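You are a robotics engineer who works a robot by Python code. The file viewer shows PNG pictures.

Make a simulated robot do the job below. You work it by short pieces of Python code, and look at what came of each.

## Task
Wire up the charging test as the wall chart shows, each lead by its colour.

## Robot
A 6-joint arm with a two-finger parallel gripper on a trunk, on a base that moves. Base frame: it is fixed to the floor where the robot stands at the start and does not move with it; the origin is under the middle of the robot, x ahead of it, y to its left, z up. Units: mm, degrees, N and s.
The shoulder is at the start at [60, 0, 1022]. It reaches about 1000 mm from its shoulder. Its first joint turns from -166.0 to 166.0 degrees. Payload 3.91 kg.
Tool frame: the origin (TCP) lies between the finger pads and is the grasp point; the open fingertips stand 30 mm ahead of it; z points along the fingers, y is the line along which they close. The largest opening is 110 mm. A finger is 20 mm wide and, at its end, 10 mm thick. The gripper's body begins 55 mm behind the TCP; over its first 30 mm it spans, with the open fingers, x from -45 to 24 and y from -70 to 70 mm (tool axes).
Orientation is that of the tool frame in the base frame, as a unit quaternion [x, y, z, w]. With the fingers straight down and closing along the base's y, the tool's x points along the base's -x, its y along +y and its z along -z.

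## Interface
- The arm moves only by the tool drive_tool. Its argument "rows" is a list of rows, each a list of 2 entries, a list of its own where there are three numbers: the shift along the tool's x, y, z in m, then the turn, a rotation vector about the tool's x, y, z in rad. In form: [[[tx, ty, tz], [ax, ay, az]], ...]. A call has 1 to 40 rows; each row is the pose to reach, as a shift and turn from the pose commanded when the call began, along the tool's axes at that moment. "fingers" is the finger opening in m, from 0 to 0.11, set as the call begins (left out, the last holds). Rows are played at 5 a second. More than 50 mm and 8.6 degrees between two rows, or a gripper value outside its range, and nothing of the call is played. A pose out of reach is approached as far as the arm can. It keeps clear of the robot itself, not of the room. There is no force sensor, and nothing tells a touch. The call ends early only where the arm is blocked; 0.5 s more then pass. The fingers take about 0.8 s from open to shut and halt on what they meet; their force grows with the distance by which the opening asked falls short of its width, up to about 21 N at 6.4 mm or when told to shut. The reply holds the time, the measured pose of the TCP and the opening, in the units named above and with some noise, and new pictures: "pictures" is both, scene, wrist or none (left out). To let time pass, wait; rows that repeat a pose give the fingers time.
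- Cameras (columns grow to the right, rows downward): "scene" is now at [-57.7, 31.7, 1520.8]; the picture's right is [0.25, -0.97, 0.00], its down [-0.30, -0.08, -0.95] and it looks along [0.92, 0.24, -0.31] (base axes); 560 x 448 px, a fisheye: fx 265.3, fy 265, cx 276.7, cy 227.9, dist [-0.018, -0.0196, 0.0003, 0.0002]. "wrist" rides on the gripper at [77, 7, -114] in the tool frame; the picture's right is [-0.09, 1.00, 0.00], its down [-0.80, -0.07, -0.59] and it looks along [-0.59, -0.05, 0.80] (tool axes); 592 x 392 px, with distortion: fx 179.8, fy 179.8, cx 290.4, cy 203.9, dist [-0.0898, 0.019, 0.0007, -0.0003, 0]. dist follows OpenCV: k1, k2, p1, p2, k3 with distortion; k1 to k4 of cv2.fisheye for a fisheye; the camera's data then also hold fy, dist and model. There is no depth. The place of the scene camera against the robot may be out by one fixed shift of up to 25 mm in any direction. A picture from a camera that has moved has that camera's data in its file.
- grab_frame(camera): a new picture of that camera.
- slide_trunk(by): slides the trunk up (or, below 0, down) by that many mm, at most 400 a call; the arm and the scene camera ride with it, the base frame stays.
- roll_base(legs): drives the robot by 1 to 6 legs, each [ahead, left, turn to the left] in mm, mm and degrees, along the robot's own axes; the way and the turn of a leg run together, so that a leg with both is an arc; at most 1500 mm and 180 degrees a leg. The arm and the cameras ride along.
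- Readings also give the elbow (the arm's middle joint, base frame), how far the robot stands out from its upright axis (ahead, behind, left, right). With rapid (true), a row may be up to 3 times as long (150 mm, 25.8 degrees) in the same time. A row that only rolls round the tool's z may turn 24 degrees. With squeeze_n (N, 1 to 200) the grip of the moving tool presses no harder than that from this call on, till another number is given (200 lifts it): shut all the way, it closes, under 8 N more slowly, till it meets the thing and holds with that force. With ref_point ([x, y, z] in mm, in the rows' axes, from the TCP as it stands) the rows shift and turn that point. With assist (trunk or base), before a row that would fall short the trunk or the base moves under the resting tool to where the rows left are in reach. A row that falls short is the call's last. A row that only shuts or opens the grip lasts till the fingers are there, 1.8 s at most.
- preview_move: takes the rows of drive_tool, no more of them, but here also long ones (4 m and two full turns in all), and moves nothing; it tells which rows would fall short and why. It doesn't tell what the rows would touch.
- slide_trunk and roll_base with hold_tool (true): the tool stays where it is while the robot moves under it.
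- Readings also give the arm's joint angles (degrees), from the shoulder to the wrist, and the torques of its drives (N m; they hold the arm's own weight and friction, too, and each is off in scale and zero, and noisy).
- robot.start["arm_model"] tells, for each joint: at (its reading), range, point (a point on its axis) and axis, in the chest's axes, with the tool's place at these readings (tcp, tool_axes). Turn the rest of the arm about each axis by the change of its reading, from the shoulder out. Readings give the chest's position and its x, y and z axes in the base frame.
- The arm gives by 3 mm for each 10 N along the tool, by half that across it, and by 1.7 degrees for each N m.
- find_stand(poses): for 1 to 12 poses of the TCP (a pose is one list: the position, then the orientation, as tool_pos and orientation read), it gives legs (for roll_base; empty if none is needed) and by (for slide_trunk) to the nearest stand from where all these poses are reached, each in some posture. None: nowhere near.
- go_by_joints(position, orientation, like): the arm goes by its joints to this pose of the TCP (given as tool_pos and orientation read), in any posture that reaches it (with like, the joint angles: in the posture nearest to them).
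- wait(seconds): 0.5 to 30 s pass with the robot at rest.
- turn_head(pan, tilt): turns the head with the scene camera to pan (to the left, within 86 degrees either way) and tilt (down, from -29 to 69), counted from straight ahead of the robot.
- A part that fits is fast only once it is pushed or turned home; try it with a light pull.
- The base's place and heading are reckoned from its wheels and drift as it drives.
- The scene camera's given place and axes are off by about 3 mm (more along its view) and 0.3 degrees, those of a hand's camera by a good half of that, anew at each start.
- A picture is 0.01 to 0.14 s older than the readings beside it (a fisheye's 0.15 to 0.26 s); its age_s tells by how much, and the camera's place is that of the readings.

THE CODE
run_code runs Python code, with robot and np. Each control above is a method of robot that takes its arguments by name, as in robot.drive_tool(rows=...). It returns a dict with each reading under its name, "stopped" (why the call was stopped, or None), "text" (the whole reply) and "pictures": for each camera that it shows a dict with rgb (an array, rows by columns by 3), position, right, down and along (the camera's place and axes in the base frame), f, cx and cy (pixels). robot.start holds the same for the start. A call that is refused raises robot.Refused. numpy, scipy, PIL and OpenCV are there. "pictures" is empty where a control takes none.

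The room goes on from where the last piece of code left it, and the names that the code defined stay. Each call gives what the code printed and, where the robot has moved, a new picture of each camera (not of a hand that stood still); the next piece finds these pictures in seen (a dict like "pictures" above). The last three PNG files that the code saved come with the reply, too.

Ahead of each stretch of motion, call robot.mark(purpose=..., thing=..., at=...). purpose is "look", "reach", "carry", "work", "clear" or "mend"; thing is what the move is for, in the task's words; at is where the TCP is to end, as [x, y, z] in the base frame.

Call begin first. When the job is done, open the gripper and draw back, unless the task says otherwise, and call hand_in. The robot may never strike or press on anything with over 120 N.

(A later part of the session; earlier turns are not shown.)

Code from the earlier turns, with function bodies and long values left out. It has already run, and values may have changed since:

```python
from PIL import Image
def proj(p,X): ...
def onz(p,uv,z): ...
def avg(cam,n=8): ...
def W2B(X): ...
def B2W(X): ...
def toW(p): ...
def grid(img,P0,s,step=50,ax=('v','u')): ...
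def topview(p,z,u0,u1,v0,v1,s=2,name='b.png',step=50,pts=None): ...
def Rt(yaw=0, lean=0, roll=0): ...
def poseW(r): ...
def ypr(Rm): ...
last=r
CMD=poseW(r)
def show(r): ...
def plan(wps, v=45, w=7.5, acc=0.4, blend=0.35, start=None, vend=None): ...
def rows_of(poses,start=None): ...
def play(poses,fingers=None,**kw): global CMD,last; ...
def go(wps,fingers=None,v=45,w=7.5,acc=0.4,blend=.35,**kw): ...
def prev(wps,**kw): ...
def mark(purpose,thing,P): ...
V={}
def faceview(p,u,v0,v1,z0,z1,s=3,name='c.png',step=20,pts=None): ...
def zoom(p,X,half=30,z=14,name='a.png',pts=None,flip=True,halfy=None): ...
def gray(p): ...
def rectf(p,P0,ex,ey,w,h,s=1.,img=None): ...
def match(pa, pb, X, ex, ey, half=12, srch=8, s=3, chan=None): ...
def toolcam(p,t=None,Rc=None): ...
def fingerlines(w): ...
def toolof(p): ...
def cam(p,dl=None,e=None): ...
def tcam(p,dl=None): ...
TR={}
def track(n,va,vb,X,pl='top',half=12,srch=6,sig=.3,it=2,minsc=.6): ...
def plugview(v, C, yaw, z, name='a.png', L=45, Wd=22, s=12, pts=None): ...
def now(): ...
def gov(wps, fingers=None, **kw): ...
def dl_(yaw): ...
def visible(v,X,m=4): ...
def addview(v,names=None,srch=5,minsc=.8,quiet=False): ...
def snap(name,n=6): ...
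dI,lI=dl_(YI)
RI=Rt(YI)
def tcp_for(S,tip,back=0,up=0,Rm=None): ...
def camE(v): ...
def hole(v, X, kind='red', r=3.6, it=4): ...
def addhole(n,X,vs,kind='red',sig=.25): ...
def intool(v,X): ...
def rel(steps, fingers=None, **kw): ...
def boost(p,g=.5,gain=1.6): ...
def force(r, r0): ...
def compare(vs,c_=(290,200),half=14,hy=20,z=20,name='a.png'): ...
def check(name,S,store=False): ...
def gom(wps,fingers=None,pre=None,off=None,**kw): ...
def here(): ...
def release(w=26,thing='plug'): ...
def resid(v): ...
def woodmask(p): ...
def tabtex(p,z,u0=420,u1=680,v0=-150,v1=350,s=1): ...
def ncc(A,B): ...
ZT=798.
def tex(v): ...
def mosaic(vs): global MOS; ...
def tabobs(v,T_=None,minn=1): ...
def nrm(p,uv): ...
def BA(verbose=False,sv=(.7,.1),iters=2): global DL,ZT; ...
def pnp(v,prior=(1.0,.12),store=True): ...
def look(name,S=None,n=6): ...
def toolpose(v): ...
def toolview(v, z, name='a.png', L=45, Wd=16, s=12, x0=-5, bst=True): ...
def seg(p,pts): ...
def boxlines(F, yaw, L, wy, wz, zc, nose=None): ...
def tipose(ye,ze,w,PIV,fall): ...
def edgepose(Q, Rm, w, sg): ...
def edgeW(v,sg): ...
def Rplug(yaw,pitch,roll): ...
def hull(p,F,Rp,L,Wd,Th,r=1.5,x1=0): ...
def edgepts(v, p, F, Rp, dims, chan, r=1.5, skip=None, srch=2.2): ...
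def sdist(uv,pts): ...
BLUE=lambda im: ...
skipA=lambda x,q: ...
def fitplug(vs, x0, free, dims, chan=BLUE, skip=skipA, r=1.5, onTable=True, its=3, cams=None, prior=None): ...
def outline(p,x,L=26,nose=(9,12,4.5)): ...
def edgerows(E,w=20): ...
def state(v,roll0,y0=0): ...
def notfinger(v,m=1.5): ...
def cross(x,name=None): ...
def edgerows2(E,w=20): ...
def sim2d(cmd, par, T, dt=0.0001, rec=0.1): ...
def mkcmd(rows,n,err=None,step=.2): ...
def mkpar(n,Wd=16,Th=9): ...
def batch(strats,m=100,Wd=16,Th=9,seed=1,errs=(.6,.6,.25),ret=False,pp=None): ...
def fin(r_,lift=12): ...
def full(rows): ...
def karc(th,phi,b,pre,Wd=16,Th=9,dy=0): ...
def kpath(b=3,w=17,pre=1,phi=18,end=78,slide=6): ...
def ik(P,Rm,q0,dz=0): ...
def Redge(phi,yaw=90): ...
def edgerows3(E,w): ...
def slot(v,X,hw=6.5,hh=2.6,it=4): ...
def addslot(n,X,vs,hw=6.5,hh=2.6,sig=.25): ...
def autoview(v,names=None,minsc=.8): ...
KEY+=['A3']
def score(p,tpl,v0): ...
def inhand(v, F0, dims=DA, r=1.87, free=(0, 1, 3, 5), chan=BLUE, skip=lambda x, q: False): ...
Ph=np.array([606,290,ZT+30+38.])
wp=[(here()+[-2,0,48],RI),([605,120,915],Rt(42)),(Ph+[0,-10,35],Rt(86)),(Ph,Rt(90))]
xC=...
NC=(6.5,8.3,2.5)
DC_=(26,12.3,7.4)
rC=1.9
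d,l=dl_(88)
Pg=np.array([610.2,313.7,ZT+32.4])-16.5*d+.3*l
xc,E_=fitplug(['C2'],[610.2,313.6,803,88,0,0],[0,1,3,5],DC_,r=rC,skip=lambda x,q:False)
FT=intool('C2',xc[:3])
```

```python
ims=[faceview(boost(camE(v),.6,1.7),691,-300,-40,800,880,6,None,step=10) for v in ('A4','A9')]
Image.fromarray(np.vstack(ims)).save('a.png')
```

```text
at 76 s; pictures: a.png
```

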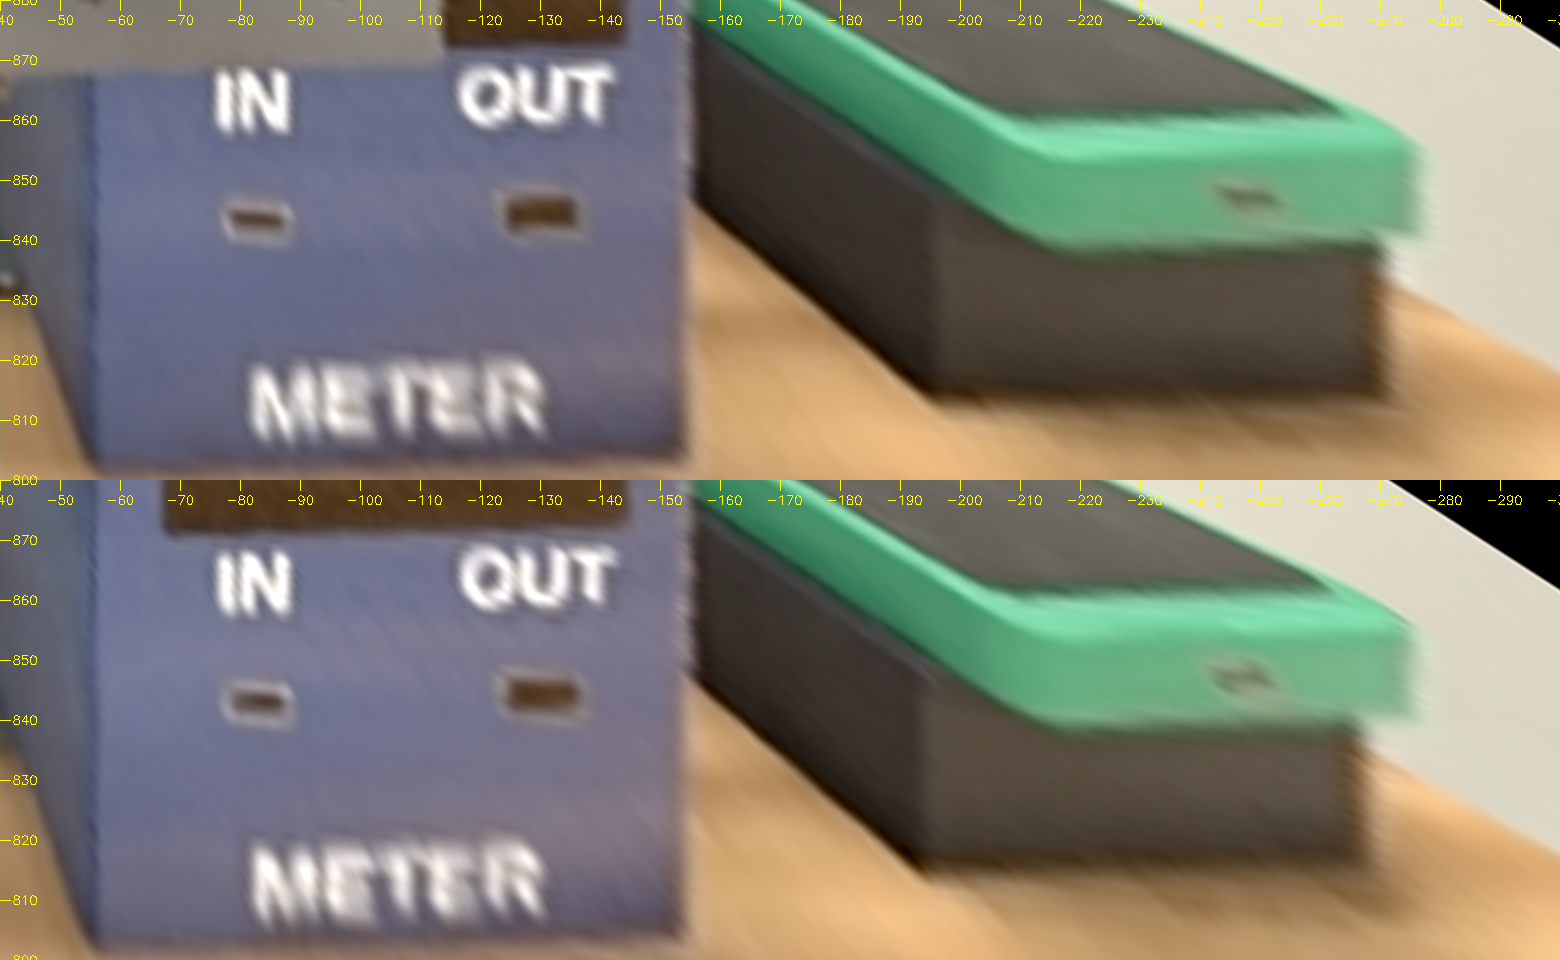

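```python
KEY+=['A4']
addslot('IN',[690.4,-82.5,844.2],['A4','l'],4.5,1.6,.35); addslot('OUT',[691.2,-130.3,844.2],['A4','l'],6.5,2.6,.35)
track('tIN','A4','l',[690.4,-81.5,861],'face',half=7); track('tOUT','A4','l',[691.2,-129,861],'face',half=9); track('MET','A4','l',[690.6,-95,812],'face',half=9); track('ER','A4','l',[691,-120,812],'face',half=9)
addview('a',['tIN','tOUT','MET','ER'],minsc=.75)
BA(['IN','OUT','tIN','tOUT','MET','ER','FAST']); ZS=ZT+45.1
S=onz(camE('A4'),TR['IN']['obs']['A4'],ZS); print(S)
FT=np.array([-15.8,-.25,27.7]); tip=FT+[-6.5,0,0]; ZG=ZT+3.7+FT[2]
OFF=np.array([.9,-1.,0]); Pn=tcp_for(S,tip,6)
mark('carry','white lead to meter IN',tcp_for(S,tip,-6.5))
wp=[([604,300,ZG+7],Rt(88)),([475,303,ZG+13],Rt(88)),([425,245,ZG+35],Rt(75)),([415,110,ZG+75],Rt(38)),([470,-50,ZG+85],Rt(8)),([590,-83,ZG+60],RI),(Pn-22*dI+[0,0,3],RI),(Pn,RI)]
prev(wp,v=32); gom(wp,v=32); R_free=last
look('C3',S); xh=inhand('C3',FT,DC_,rC); print(resid('C3'))
zoom(boost(cam('C3')),(290,195),30,14,'a.png',halfy=32,pts=[proj(camE('C3'),S),proj(tcam('C3'),tip),proj(tcam('C3'),tip+[-6,0,0])]+outline(tcam('C3'),xh,26,NC));
```

```text
tIN 0.89 [691.52 -82.14 860.35] [array([0. , 0.2]), array([-0. , -0.2])]
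tOUT 0.88 [ 692.34 -130.08  860.2 ] [array([0. , 0.2]), array([-0. , -0.2])]
MET 0.89 [691.49 -95.44 811.48] [array([0. , 0.2]), array([-0. , -0.2])]
ER 0.9 [ 691.99 -120.85  810.98] [array([0. , 0.1]), array([-0. , -0.1])]
   tIN 0.86 [ 0.22 -0.55]
   tOUT 0.82 [ 0.21 -0.52]
   MET 0.9 [ 0.47 -0.43]
   ER 0.9 [ 0.15 -0.4 ]
DL [-0.61  1.47 -0.4  -0.07  0.04 -0.1 ] ZT 799.11 sd [0.34 0.25 0.65 0.05 0.07 0.12 0.88] cost 38.1 n 924 table rms [0.04 0.29]
  FAST [689.19   1.8  844.34] sd [0.59 0.55 0.83] 0.1
  IN [691.09 -82.89 843.59] sd [0.76 0.86 0.93] 0.0
  OUT [ 691.52 -130.9   844.1 ] sd [0.84 1.11 0.97] 0.0
  tIN [690.88 -82.18 859.67] sd [0.74 0.83 0.87] 0.1
  tOUT [ 691.91 -130.48  859.27] sd [0.83 1.07 0.92] 0.1
  MET [690.97 -95.57 810.59] sd [0.77 0.91 1.01] 0.2
  ER [ 691.49 -121.14  810.07] sd [0.82 1.03 1.04] 0.1
[690.63 -82.5  844.21]
every row is in reach
t 82.7 P [661.15 -83.53 869.3 ] ylr [ 1.02 -0.36 -0.04] w 11.7 stop None 
  q [2.1, 54.9, 0.0, 67.2, 0.1, 58.0, -3.0] tq [0.13, -24.28, -0.9, -5.52, -0.81, 0.08, 0.09]
  err [-0.28 -1.83 -2.61] rows 26
C3 pnp (7, 37, 0.1, []) model-cmd [ 0.59 -2.19 -1.26] ylr [ 0.91 -0.3   0.12] ('socket in tool', array([-28.87,   0.8 ,  26.2 ]))
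fit [-15.64  -0.57  27.7  180.77   0.    -0.52  12.3    7.4    1.9 ] sd [0.08 0.35 0.92 2.67] rms 0.53 n 74
{'BOO': [-0.0, 0.3], 'CHA': [0.1, -0.0], 'boostm': [-0.1, 0.1], 'TER': [-0.0, 0.0], 'minus': [0.0, 0.1], 'tSLOW': [0.1, 0.0], 'SLOW': [-0.1, 0.0]}
at 83 s; pictures: scene, wrist, a.png
```

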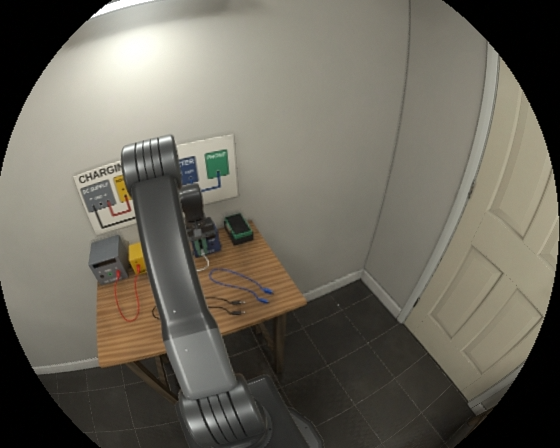

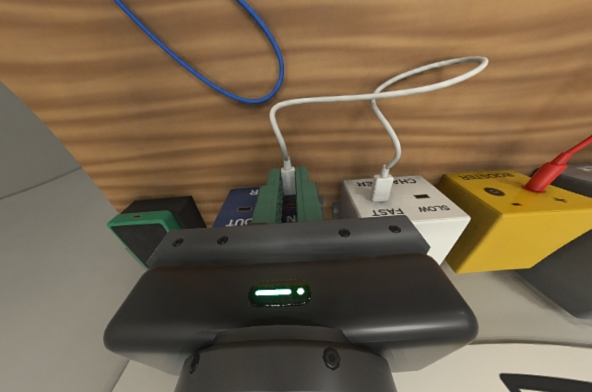

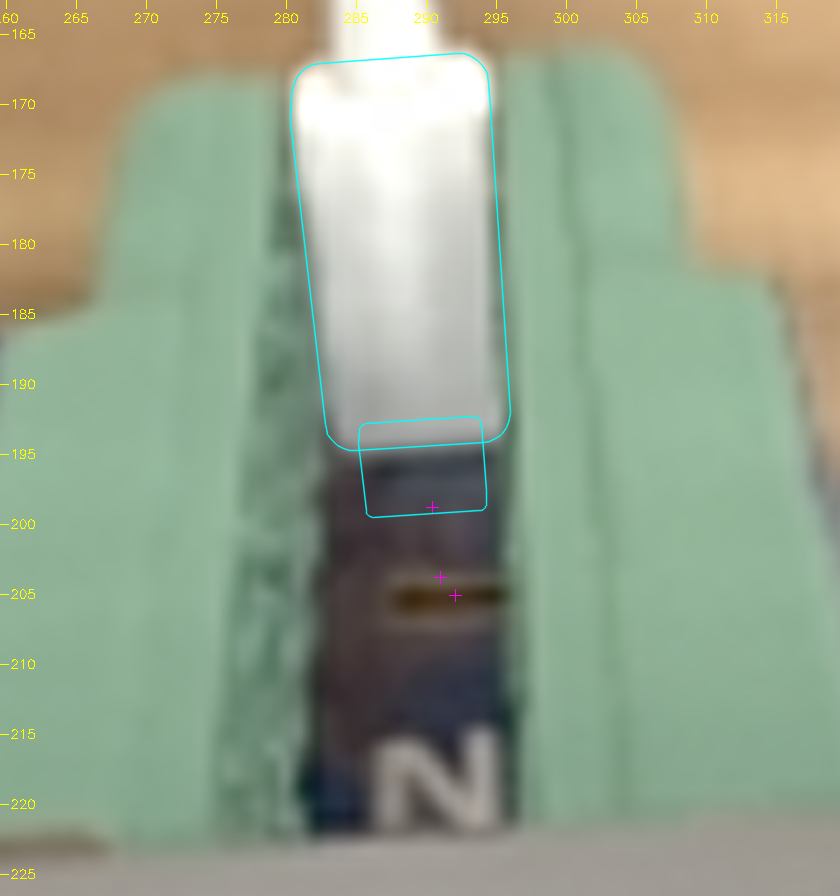

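```python
TR['IN']['dead']=True; S=S+[0,-.2,.1]
mark('work','white plug into meter IN',tcp_for(S,tip,-6.5))
rel([(2.5,.8,1.3),(5,.8,1.3)])
look('C4',S); print(force(last,R_free))
zoom(boost(cam('C4')),(290,198),18,22,'a.png',halfy=18,pts=[proj(camE('C4'),S),proj(tcam('C4'),tip)]);
```

```text
t 83.6 P [667.49 -80.72 872.2 ] ylr [ 1.02 -0.36 -0.04] w 11.7 stop None 
  q [1.9, 55.3, 0.0, 66.0, 0.1, 58.9, -2.8] tq [0.98, -23.93, -0.78, -6.08, -0.86, 0.15, 0.04]
  err [ 1.07  0.09 -1.01] rows 2
  cam-tool [-0.24  0.21 -1.08] [ 0.84 -0.34  0.17]
C4 pnp (9, 38, 0.1, []) model-cmd [ 0.65 -1.6  -0.72] ylr [ 0.93 -0.29  0.15] ('socket in tool', array([-23.56,  -0.84,  28.12]))
[ 0.15  0.85 -0.05]
at 84 s; pictures: scene, wrist, a.png
```

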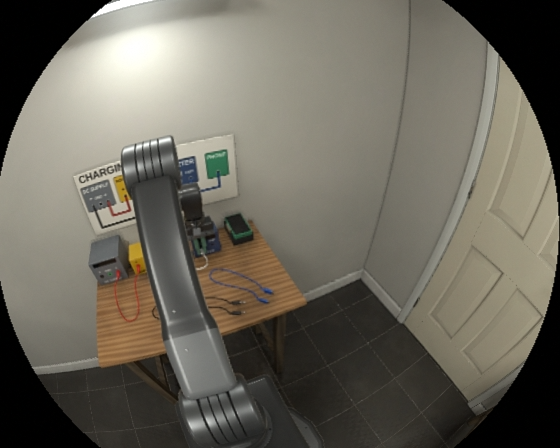

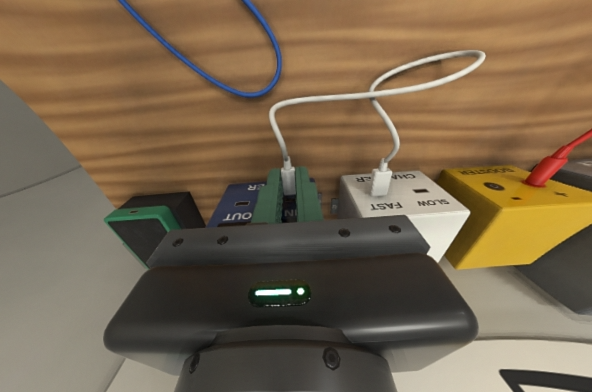

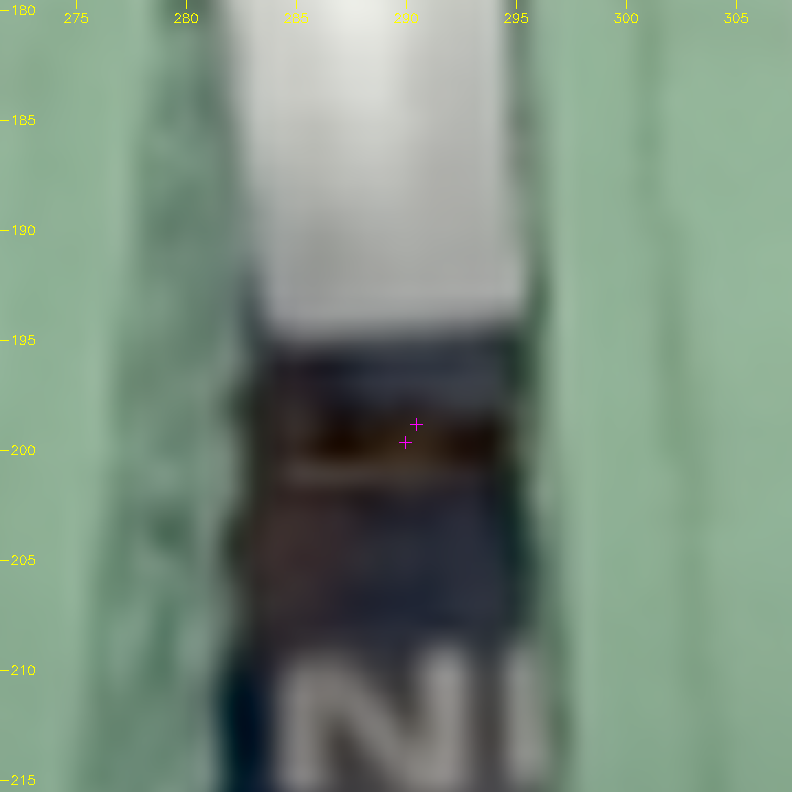

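```python
rel([(2,-.4,-.1),(4.5,-.4,-.1)])
look('C5',S); print(force(last,R_free)); compare(['C4','C5'],(290,190),18,28,16)
```

```text
t 84.3 P [670.13 -82.99 870.8 ] ylr [ 1.02 -0.56  0.12] w 11.7 stop None 
  q [1.9, 55.7, 0.0, 65.2, 0.1, 59.5, -2.9] tq [-0.75, -25.02, -0.7, -7.54, -0.96, -0.79, 0.16]
  err [-0.8  -1.85 -2.31] rows 2
  cam-tool [-1.16 -0.56 -1.66] [ 1.01 -0.55  0.04]
C5 pnp (9, 37, 0.11, []) model-cmd [-1.31 -2.11 -0.98] ylr [ 0.92 -0.48  0.17] ('socket in tool', array([-21.12,  -0.01,  27.73]))
[-3.81 -0.45 -0.79]
at 84 s; pictures: scene, wrist, a.png
```

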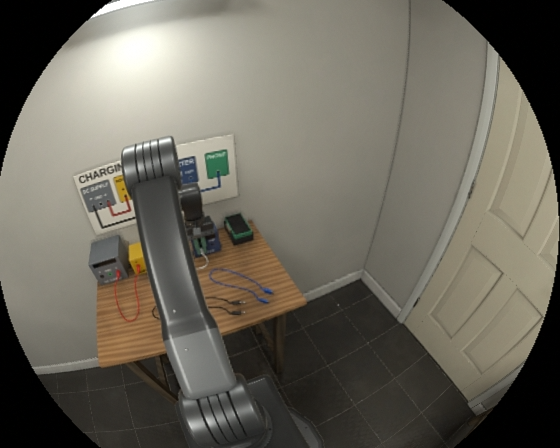

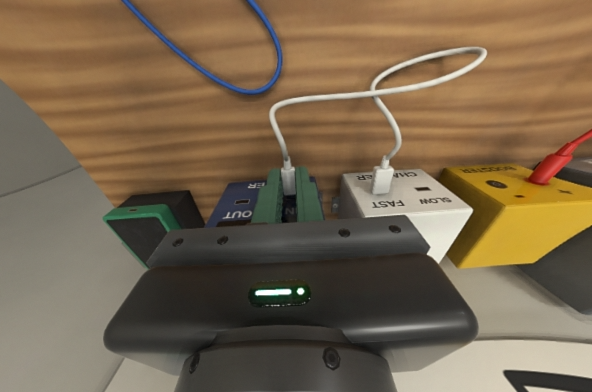

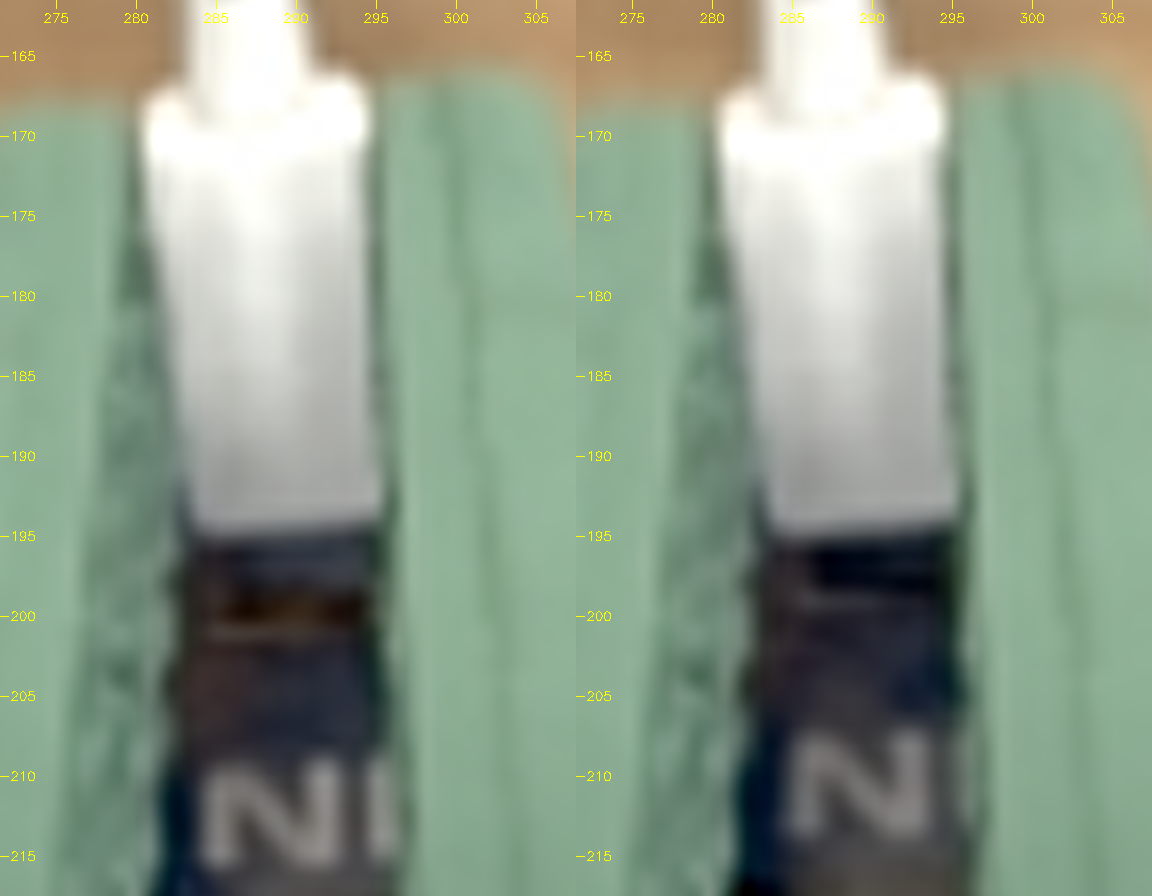

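```python
mark('work','white USB-C plug into METER IN',here()+7.5*dI)
r=rel([(2.5,0,0),(5,0,0),(7.5,0,0)]); print('F',force(last,R_free))
look('C6',S)
import inspect
```

```text
t 85.1 P [676.75 -82.14 872.  ] ylr [ 0.88 -1.01  0.21] w 11.7 stop None 
  q [1.9, 56.6, 0.0, 63.4, 0.1, 61.0, -2.8] tq [-1.22, -25.77, -0.74, -10.44, -1.03, -2.07, 0.09]
  err [-1.68 -1.11 -1.11] rows 3
  cam-tool [-3.34 -2.01 -0.84] [ 0.85 -1.    0.07]
F [-9.47 -0.62 -0.84]
C6 pnp (9, 38, 0.12, []) model-cmd [-2.93 -2.12 -0.82] ylr [ 0.91 -0.92  0.18] ('socket in tool', array([-15.43,  -0.19,  27.82]))
at 85 s; pictures: scene, wrist
```

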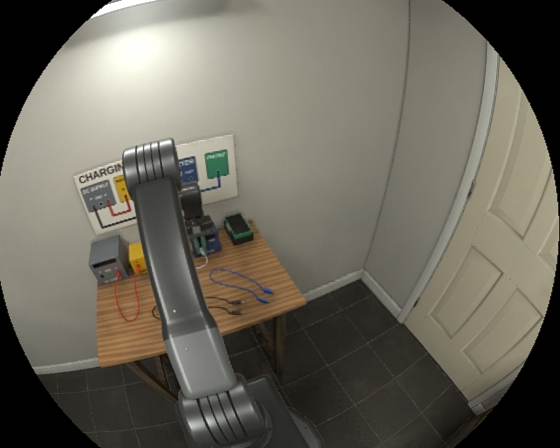

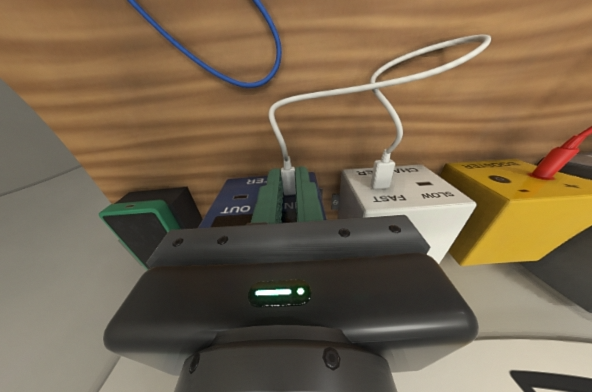

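```python
compare(['C5','C6'],(290,185),18,28,14)
```

```text
at 85 s; pictures: a.png
```

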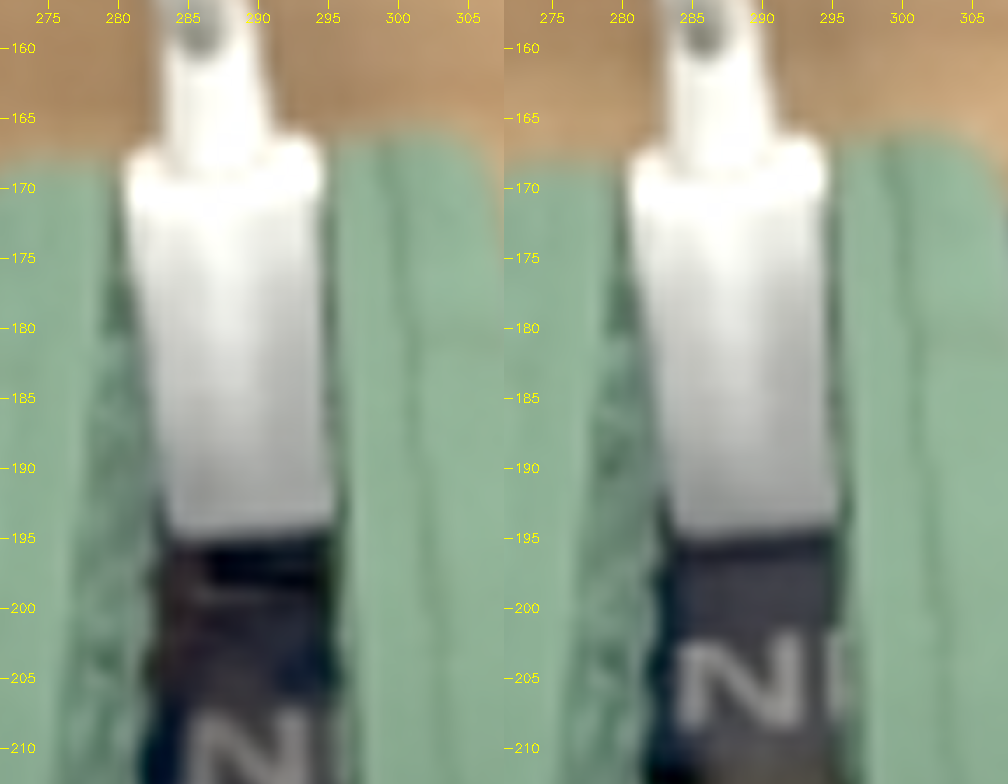

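```python
r=rel([(1.0,0,0)]); print('F',force(last,R_free)); look('C7',S)
r=rel([(-3.2,0,0),(-5.6,0,0)]); print('F',force(last,R_free)); look('C8',S)
compare(['C6','C7','C8'],(290,190),14,28,12)
```

```text
t 85.4 P [676.84 -82.18 872.  ] ylr [ 0.91 -1.12  0.23] w 11.7 stop None 
  q [1.9, 56.7, 0.0, 63.2, 0.2, 61.2, -2.8] tq [-1.66, -26.07, -0.92, -11.7, -1.07, -2.55, 0.15]
  err [-2.58 -1.17 -1.11] rows 1
  cam-tool [-3.53 -1.35 -1.57] [ 0.98 -1.1   0.15]
F [-11.62  -0.9   -1.22]
C7 pnp (10, 38, 0.12, []) model-cmd [-3.61 -1.84 -0.75] ylr [ 0.91 -1.08  0.22] ('socket in tool', array([-15.3 ,  -0.24,  27.75]))
t 86.0 P [676.39 -82.21 871.7 ] ylr [ 0.88 -0.09  0.14] w 11.6 stop None 
  q [1.9, 56.1, 0.0, 64.5, 0.2, 59.4, -2.8] tq [1.04, -24.59, -0.69, -5.65, -0.75, 0.42, 0.08]
  err [ 2.57 -1.11 -1.41] rows 2
  cam-tool [ 1.35 -1.05 -1.44] [ 0.93 -0.    0.26]
F [ 1.45  0.52 -0.9 ]
C8 pnp (9, 36, 0.16, []) model-cmd [ 1.67 -1.5  -0.97] ylr [ 0.86 -0.08  0.2 ] ('socket in tool', array([-15.34,  -0.19,  27.71]))
at 86 s; pictures: scene, wrist, a.png
```

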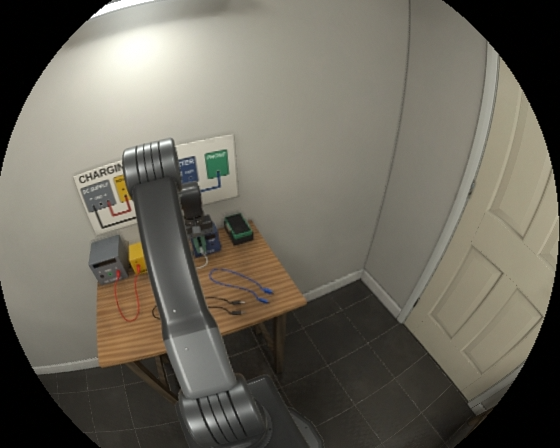

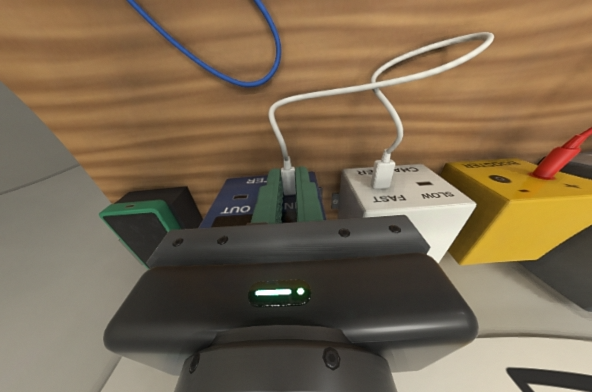

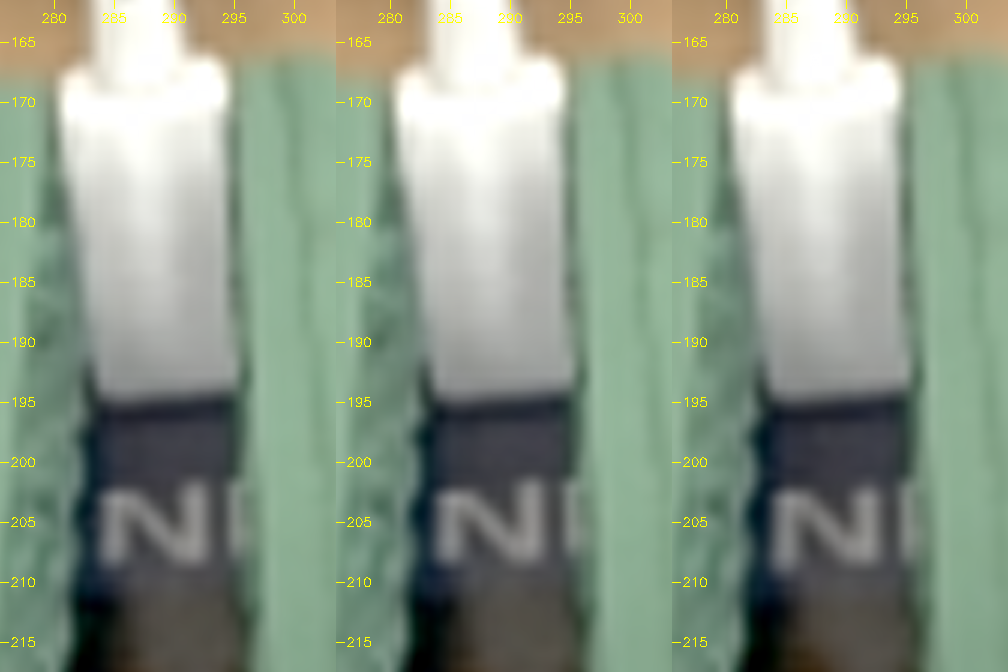

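```python
ps=toW(avg('scene',10)); PS=ps
topview(ps,795,330,760,-380,60,2.3,'b.png')
topview(ps,797,360,500,-290,-150,7,'c.png',step=10)
zoom(ps,(258,295),25,20,'a.png')
print(ps['position'])
```

```text
[ -68.18  -43.16 1481.2 ]
at 86 s; pictures: b.png, c.png, a.png
```

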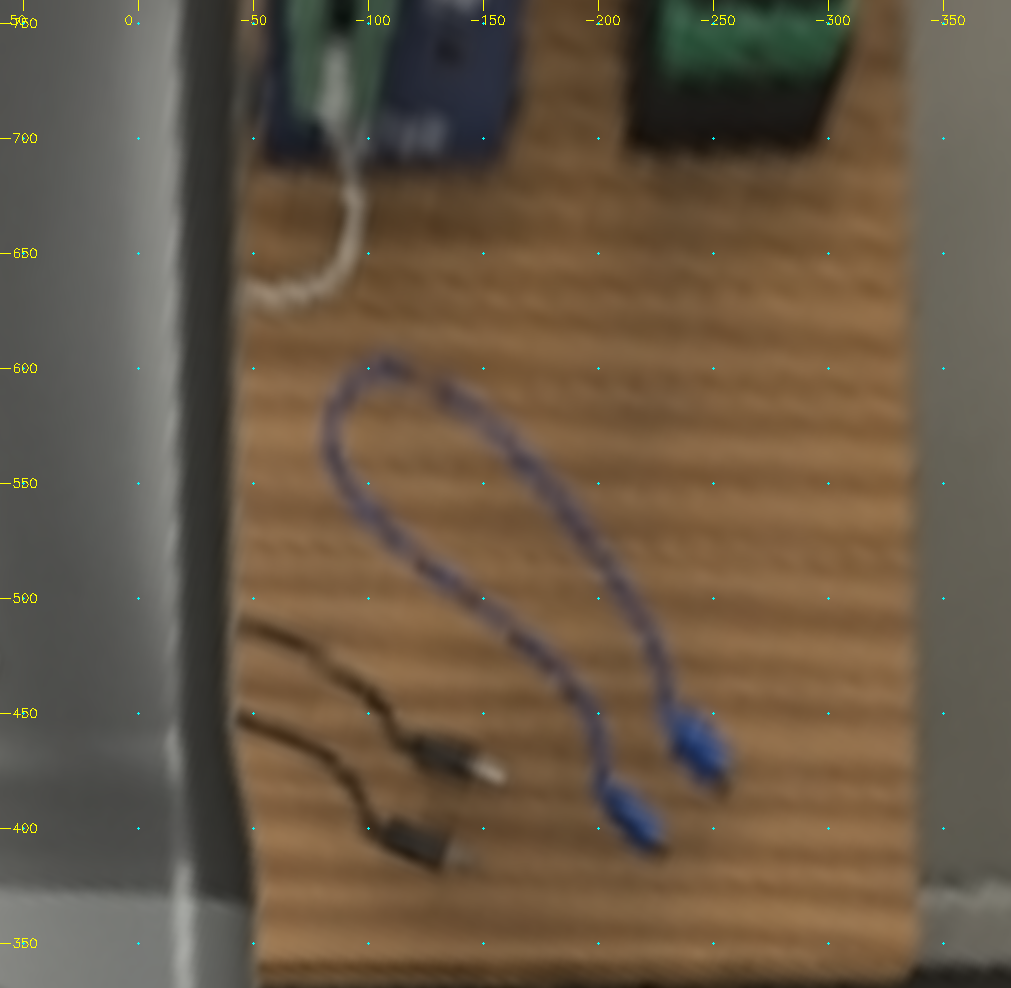

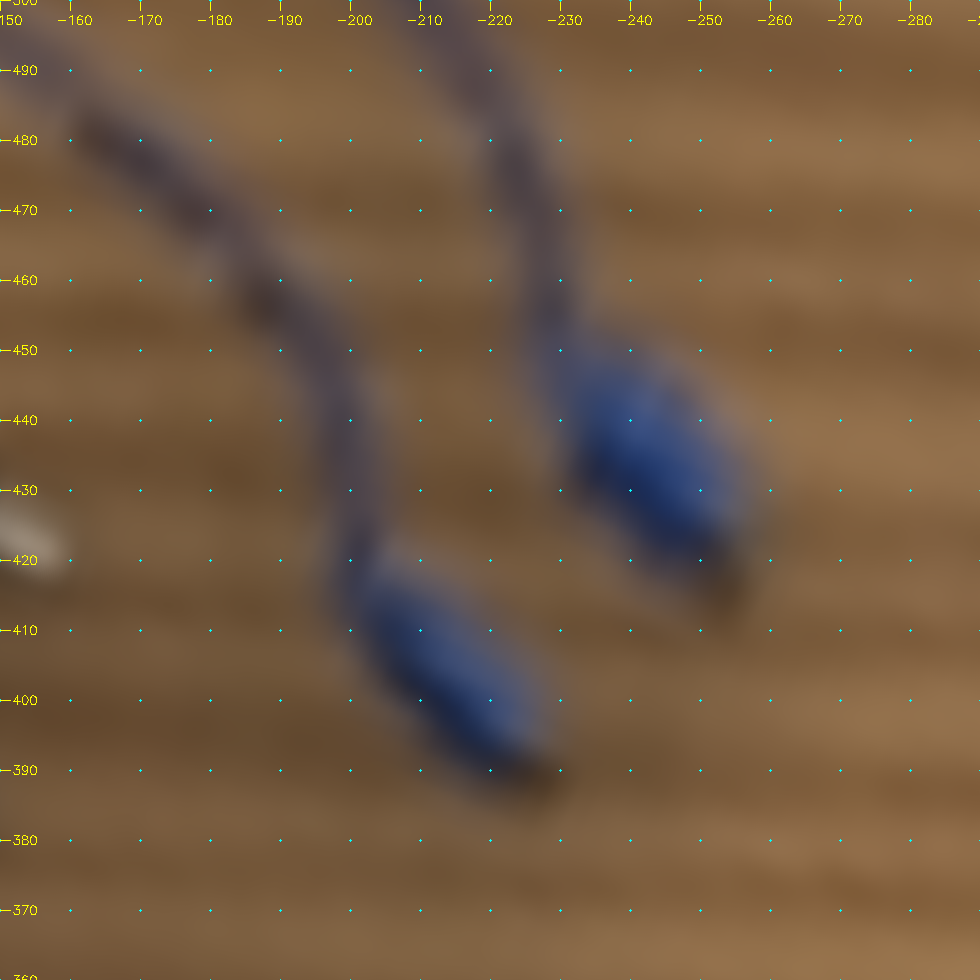

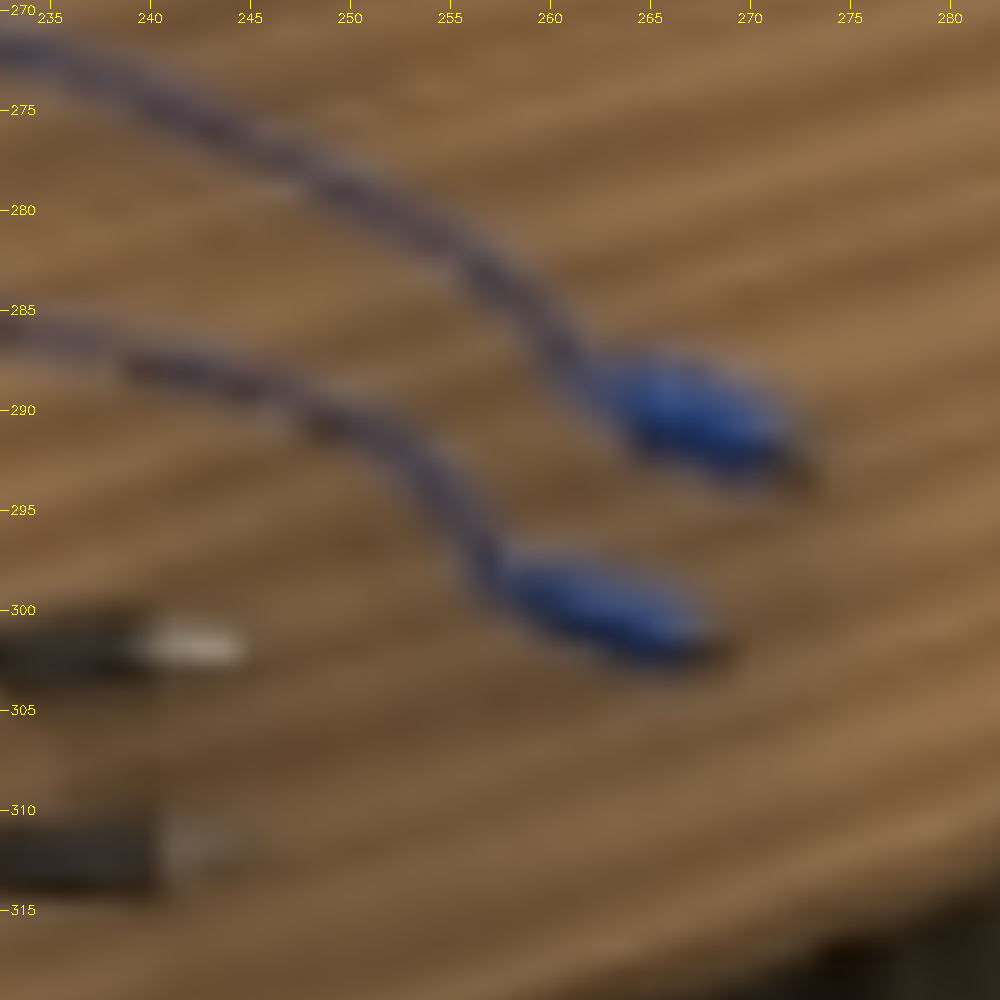

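```python
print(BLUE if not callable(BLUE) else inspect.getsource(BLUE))
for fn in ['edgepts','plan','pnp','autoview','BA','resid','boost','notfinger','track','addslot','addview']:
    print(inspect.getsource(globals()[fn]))
print(KEY, list(TR.keys()))
OFF=np.array([.6,-1.6,0.])
P0=here()
Ph=np.array([444,-250,ZT+32+38])
wps=[(P0+[-3,0,52],RI),(P0+[-50,-25,85],Rt(-20)),(Ph+[25,20,25],Rt(-120)),(Ph,Rt(-135))]
prev(wps)
```

```text
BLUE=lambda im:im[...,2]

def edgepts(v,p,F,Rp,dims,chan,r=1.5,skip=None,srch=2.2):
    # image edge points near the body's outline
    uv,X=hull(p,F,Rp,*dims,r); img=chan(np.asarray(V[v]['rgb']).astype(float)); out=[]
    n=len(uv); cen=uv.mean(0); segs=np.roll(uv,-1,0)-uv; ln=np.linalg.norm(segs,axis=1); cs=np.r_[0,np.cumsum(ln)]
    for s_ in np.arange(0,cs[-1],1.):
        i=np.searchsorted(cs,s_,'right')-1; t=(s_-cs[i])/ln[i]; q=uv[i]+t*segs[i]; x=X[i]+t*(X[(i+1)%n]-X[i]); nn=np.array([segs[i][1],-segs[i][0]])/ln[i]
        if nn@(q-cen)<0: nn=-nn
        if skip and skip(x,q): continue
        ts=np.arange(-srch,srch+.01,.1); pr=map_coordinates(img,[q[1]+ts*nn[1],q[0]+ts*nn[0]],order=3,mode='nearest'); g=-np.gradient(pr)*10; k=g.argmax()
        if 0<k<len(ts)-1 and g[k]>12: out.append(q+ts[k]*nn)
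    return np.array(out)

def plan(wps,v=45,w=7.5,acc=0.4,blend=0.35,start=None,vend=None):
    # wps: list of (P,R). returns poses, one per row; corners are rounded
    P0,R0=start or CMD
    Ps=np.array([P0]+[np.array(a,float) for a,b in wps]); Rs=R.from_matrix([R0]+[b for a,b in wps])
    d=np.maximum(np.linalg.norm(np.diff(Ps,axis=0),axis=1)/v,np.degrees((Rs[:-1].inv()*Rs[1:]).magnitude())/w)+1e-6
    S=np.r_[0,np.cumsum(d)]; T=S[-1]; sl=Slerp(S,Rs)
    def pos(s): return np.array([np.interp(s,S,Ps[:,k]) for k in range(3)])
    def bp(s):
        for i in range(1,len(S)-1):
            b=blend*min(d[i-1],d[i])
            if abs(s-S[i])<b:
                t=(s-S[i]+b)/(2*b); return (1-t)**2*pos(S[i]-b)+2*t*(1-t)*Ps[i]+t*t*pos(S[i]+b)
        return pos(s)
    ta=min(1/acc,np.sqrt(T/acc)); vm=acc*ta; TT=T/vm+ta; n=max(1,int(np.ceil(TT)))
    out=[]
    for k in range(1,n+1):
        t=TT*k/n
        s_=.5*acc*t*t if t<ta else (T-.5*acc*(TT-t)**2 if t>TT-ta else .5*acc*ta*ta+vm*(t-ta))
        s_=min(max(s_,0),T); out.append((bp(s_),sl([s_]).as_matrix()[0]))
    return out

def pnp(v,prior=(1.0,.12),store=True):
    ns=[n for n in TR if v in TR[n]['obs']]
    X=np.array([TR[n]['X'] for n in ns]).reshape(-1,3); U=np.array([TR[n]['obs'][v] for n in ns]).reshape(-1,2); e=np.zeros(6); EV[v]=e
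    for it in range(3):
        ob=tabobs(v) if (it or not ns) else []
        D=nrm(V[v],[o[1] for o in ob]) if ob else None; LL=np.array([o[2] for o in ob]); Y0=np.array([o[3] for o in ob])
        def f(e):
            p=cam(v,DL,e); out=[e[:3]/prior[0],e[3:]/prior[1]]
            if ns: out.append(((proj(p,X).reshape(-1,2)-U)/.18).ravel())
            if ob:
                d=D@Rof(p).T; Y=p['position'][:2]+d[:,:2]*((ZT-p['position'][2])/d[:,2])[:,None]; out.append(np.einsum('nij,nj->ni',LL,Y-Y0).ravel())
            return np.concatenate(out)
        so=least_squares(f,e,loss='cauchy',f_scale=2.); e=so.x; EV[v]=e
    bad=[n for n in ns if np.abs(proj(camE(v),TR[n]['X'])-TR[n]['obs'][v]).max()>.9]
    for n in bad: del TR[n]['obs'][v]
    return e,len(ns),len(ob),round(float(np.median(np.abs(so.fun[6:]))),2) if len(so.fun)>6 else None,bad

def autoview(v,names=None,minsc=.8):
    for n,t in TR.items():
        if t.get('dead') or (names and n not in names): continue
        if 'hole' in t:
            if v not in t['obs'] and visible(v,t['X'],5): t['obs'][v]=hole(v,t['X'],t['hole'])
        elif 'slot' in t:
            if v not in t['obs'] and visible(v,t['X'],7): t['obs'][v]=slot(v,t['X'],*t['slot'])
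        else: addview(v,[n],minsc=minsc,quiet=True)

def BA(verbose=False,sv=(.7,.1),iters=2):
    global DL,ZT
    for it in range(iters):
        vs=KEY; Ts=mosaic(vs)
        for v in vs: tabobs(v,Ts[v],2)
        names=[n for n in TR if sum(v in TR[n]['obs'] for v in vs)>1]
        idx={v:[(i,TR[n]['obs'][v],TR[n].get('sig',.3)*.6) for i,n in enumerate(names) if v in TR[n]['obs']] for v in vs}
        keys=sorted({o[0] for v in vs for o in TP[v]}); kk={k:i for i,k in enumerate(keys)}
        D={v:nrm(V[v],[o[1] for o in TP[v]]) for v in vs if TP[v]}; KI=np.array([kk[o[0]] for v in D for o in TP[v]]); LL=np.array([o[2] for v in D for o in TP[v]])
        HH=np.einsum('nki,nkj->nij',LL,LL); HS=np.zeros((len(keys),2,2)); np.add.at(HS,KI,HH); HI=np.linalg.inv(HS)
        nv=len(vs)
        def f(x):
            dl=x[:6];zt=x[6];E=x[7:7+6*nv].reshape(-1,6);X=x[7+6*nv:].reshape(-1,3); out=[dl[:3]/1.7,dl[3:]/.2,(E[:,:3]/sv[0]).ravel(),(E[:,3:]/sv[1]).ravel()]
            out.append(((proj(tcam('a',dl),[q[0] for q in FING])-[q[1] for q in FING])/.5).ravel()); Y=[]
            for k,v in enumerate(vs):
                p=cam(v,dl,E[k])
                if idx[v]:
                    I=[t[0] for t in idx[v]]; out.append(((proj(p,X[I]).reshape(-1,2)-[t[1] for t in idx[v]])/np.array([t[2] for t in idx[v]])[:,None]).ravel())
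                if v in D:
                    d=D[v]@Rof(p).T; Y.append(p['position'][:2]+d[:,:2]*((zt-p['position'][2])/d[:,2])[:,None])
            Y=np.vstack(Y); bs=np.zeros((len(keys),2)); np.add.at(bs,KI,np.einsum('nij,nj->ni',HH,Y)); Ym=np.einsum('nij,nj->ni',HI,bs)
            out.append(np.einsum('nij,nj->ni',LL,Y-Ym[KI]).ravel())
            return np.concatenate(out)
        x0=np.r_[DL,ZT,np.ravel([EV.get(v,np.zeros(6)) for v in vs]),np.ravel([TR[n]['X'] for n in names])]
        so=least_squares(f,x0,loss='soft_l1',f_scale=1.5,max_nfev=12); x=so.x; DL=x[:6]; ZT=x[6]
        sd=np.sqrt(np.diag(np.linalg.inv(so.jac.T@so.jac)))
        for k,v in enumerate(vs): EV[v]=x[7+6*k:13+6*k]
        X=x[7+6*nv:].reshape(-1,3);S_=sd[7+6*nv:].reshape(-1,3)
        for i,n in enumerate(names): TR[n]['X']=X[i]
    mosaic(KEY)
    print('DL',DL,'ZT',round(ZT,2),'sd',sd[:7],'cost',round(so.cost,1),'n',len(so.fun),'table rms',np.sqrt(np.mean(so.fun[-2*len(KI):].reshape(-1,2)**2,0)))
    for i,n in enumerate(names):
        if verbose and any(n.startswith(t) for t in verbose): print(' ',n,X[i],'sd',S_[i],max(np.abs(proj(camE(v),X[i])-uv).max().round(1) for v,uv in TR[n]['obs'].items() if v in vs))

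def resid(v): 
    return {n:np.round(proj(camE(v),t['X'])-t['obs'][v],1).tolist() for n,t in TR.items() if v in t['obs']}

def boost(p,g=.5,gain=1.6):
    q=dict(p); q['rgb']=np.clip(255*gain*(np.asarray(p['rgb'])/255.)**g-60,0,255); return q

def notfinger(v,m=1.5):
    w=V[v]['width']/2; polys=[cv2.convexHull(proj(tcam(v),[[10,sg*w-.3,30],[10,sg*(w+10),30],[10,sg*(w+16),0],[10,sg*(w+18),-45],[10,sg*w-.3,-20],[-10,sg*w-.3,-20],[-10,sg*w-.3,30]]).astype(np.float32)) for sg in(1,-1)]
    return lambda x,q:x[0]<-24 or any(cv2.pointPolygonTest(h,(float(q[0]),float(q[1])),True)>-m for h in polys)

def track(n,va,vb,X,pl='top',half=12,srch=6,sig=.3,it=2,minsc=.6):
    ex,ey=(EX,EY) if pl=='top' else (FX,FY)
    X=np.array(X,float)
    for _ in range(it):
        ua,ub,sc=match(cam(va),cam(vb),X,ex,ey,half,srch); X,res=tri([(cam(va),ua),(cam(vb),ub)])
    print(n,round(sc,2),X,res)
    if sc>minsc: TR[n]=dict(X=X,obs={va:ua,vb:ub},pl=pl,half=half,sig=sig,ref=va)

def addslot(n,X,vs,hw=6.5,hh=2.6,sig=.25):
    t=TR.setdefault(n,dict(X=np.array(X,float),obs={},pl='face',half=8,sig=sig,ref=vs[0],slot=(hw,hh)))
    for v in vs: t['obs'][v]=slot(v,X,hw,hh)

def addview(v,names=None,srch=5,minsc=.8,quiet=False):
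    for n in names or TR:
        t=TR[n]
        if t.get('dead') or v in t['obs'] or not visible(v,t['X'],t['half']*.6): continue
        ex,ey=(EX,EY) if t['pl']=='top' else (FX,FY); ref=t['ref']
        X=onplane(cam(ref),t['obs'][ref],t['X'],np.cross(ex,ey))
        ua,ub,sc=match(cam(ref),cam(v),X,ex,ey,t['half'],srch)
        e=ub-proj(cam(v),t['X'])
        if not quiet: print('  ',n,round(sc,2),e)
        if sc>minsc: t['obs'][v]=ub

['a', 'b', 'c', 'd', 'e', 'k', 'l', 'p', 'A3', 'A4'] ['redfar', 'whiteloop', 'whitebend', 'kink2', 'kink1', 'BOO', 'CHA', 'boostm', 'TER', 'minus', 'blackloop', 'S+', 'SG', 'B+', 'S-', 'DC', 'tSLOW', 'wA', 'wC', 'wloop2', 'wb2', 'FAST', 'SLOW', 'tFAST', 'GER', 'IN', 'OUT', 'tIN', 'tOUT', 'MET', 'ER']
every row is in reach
at 86 s; pictures: scene, wrist
```

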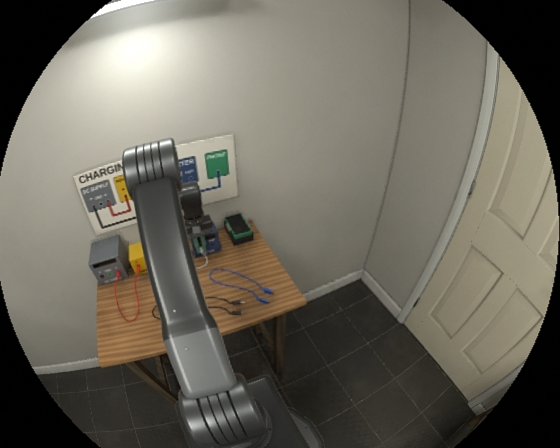

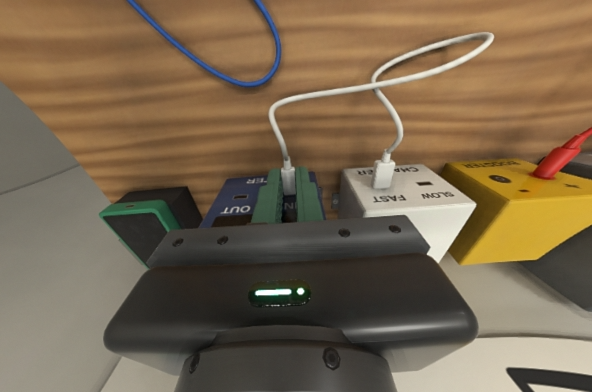

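```python
TR['IN']['dead']=True
mark('clear','white USB-C plug',P0+[-3,0,52])
release(26)
Pm=np.array([565,-160,940.])
mark('reach','blue USB-A plug',Ph)
r=gom([(P0+[-3,0,52],RI),(P0+[-45,-25,80],Rt(-15)),(Pm,Rt(-50))])
look('D0')
topview(camE('D0'),ZT,330,760,-380,60,2.3,'b.png')
Image.fromarray(np.clip(V['D0']['rgb'],0,255).astype(np.uint8)).resize((1480,980),Image.BICUBIC).save('a.png')
```

```text
t 86.6 P [673.44 -81.76 872.6 ] ylr [1.02 0.05 0.22] w 25.5 stop None 
  q [2.0, 55.7, 0.0, 64.9, 0.2, 59.2, -2.9] tq [0.22, -23.92, -0.75, -6.45, -0.83, 0.14, 0.11]
  err [-0.38 -0.66 -0.51] rows 1
t 89.3 P [ 565.23 -159.29  938.8 ] ylr [-49.73  -0.39   0.14] w 25.5 stop None 
  q [11.0, 41.1, 0.0, 81.0, 0.4, 58.0, 38.6] tq [0.43, -19.7, -0.84, -6.09, -0.85, 0.13, 0.04]
  err [ 0.83 -0.89 -1.2 ] rows 11
Traceback (most recent call last):
  File "code82", line 7, in <module>
    look('D0')
    ~~~~^^^^^^
  File "code36", line 4, in look
    snap(name,n); autoview(name); o=pnp(name); off=toolof(V[name])[0]+EV[name][:3]-CMD[0]; V[name]['off']=off
                                    ~~~^^^^^^
  File "code35", line 67, in pnp
    ob=tabobs(v) if (it or not ns) else []
       ~~~~~~^^^
  File "code35", line 13, in tabobs
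    for i in range(0,A.shape[0]-PS+1,PS):
                     ~~~~~~~~~~^~~
TypeError: unsupported operand type(s) for -: 'int' and 'dict'
at 89 s; pictures: scene, wrist
```

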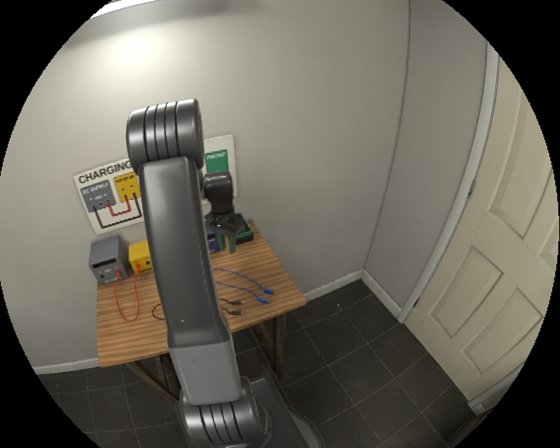

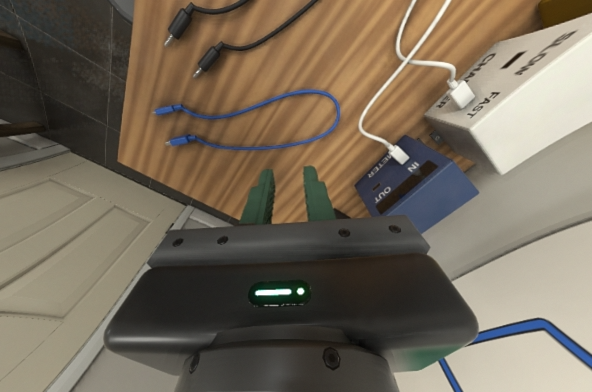

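```python
import linecache
import re
PS=34
look('D0')
topview(camE('D0'),ZT+5,340,700,-340,20,2.8,'b.png')
topview(camE('D0'),ZT+6,370,490,-290,-170,8,'c.png',step=10)
zoom(boost(cam('D0')),(180,125),35,14,'a.png')
```

```text
D0 pnp (7, 15, 0.15, []) model-cmd [ 0.97 -2.49  0.02] ylr [-49.74  -0.31   0.11]
at 89 s; pictures: b.png, c.png, a.png
```

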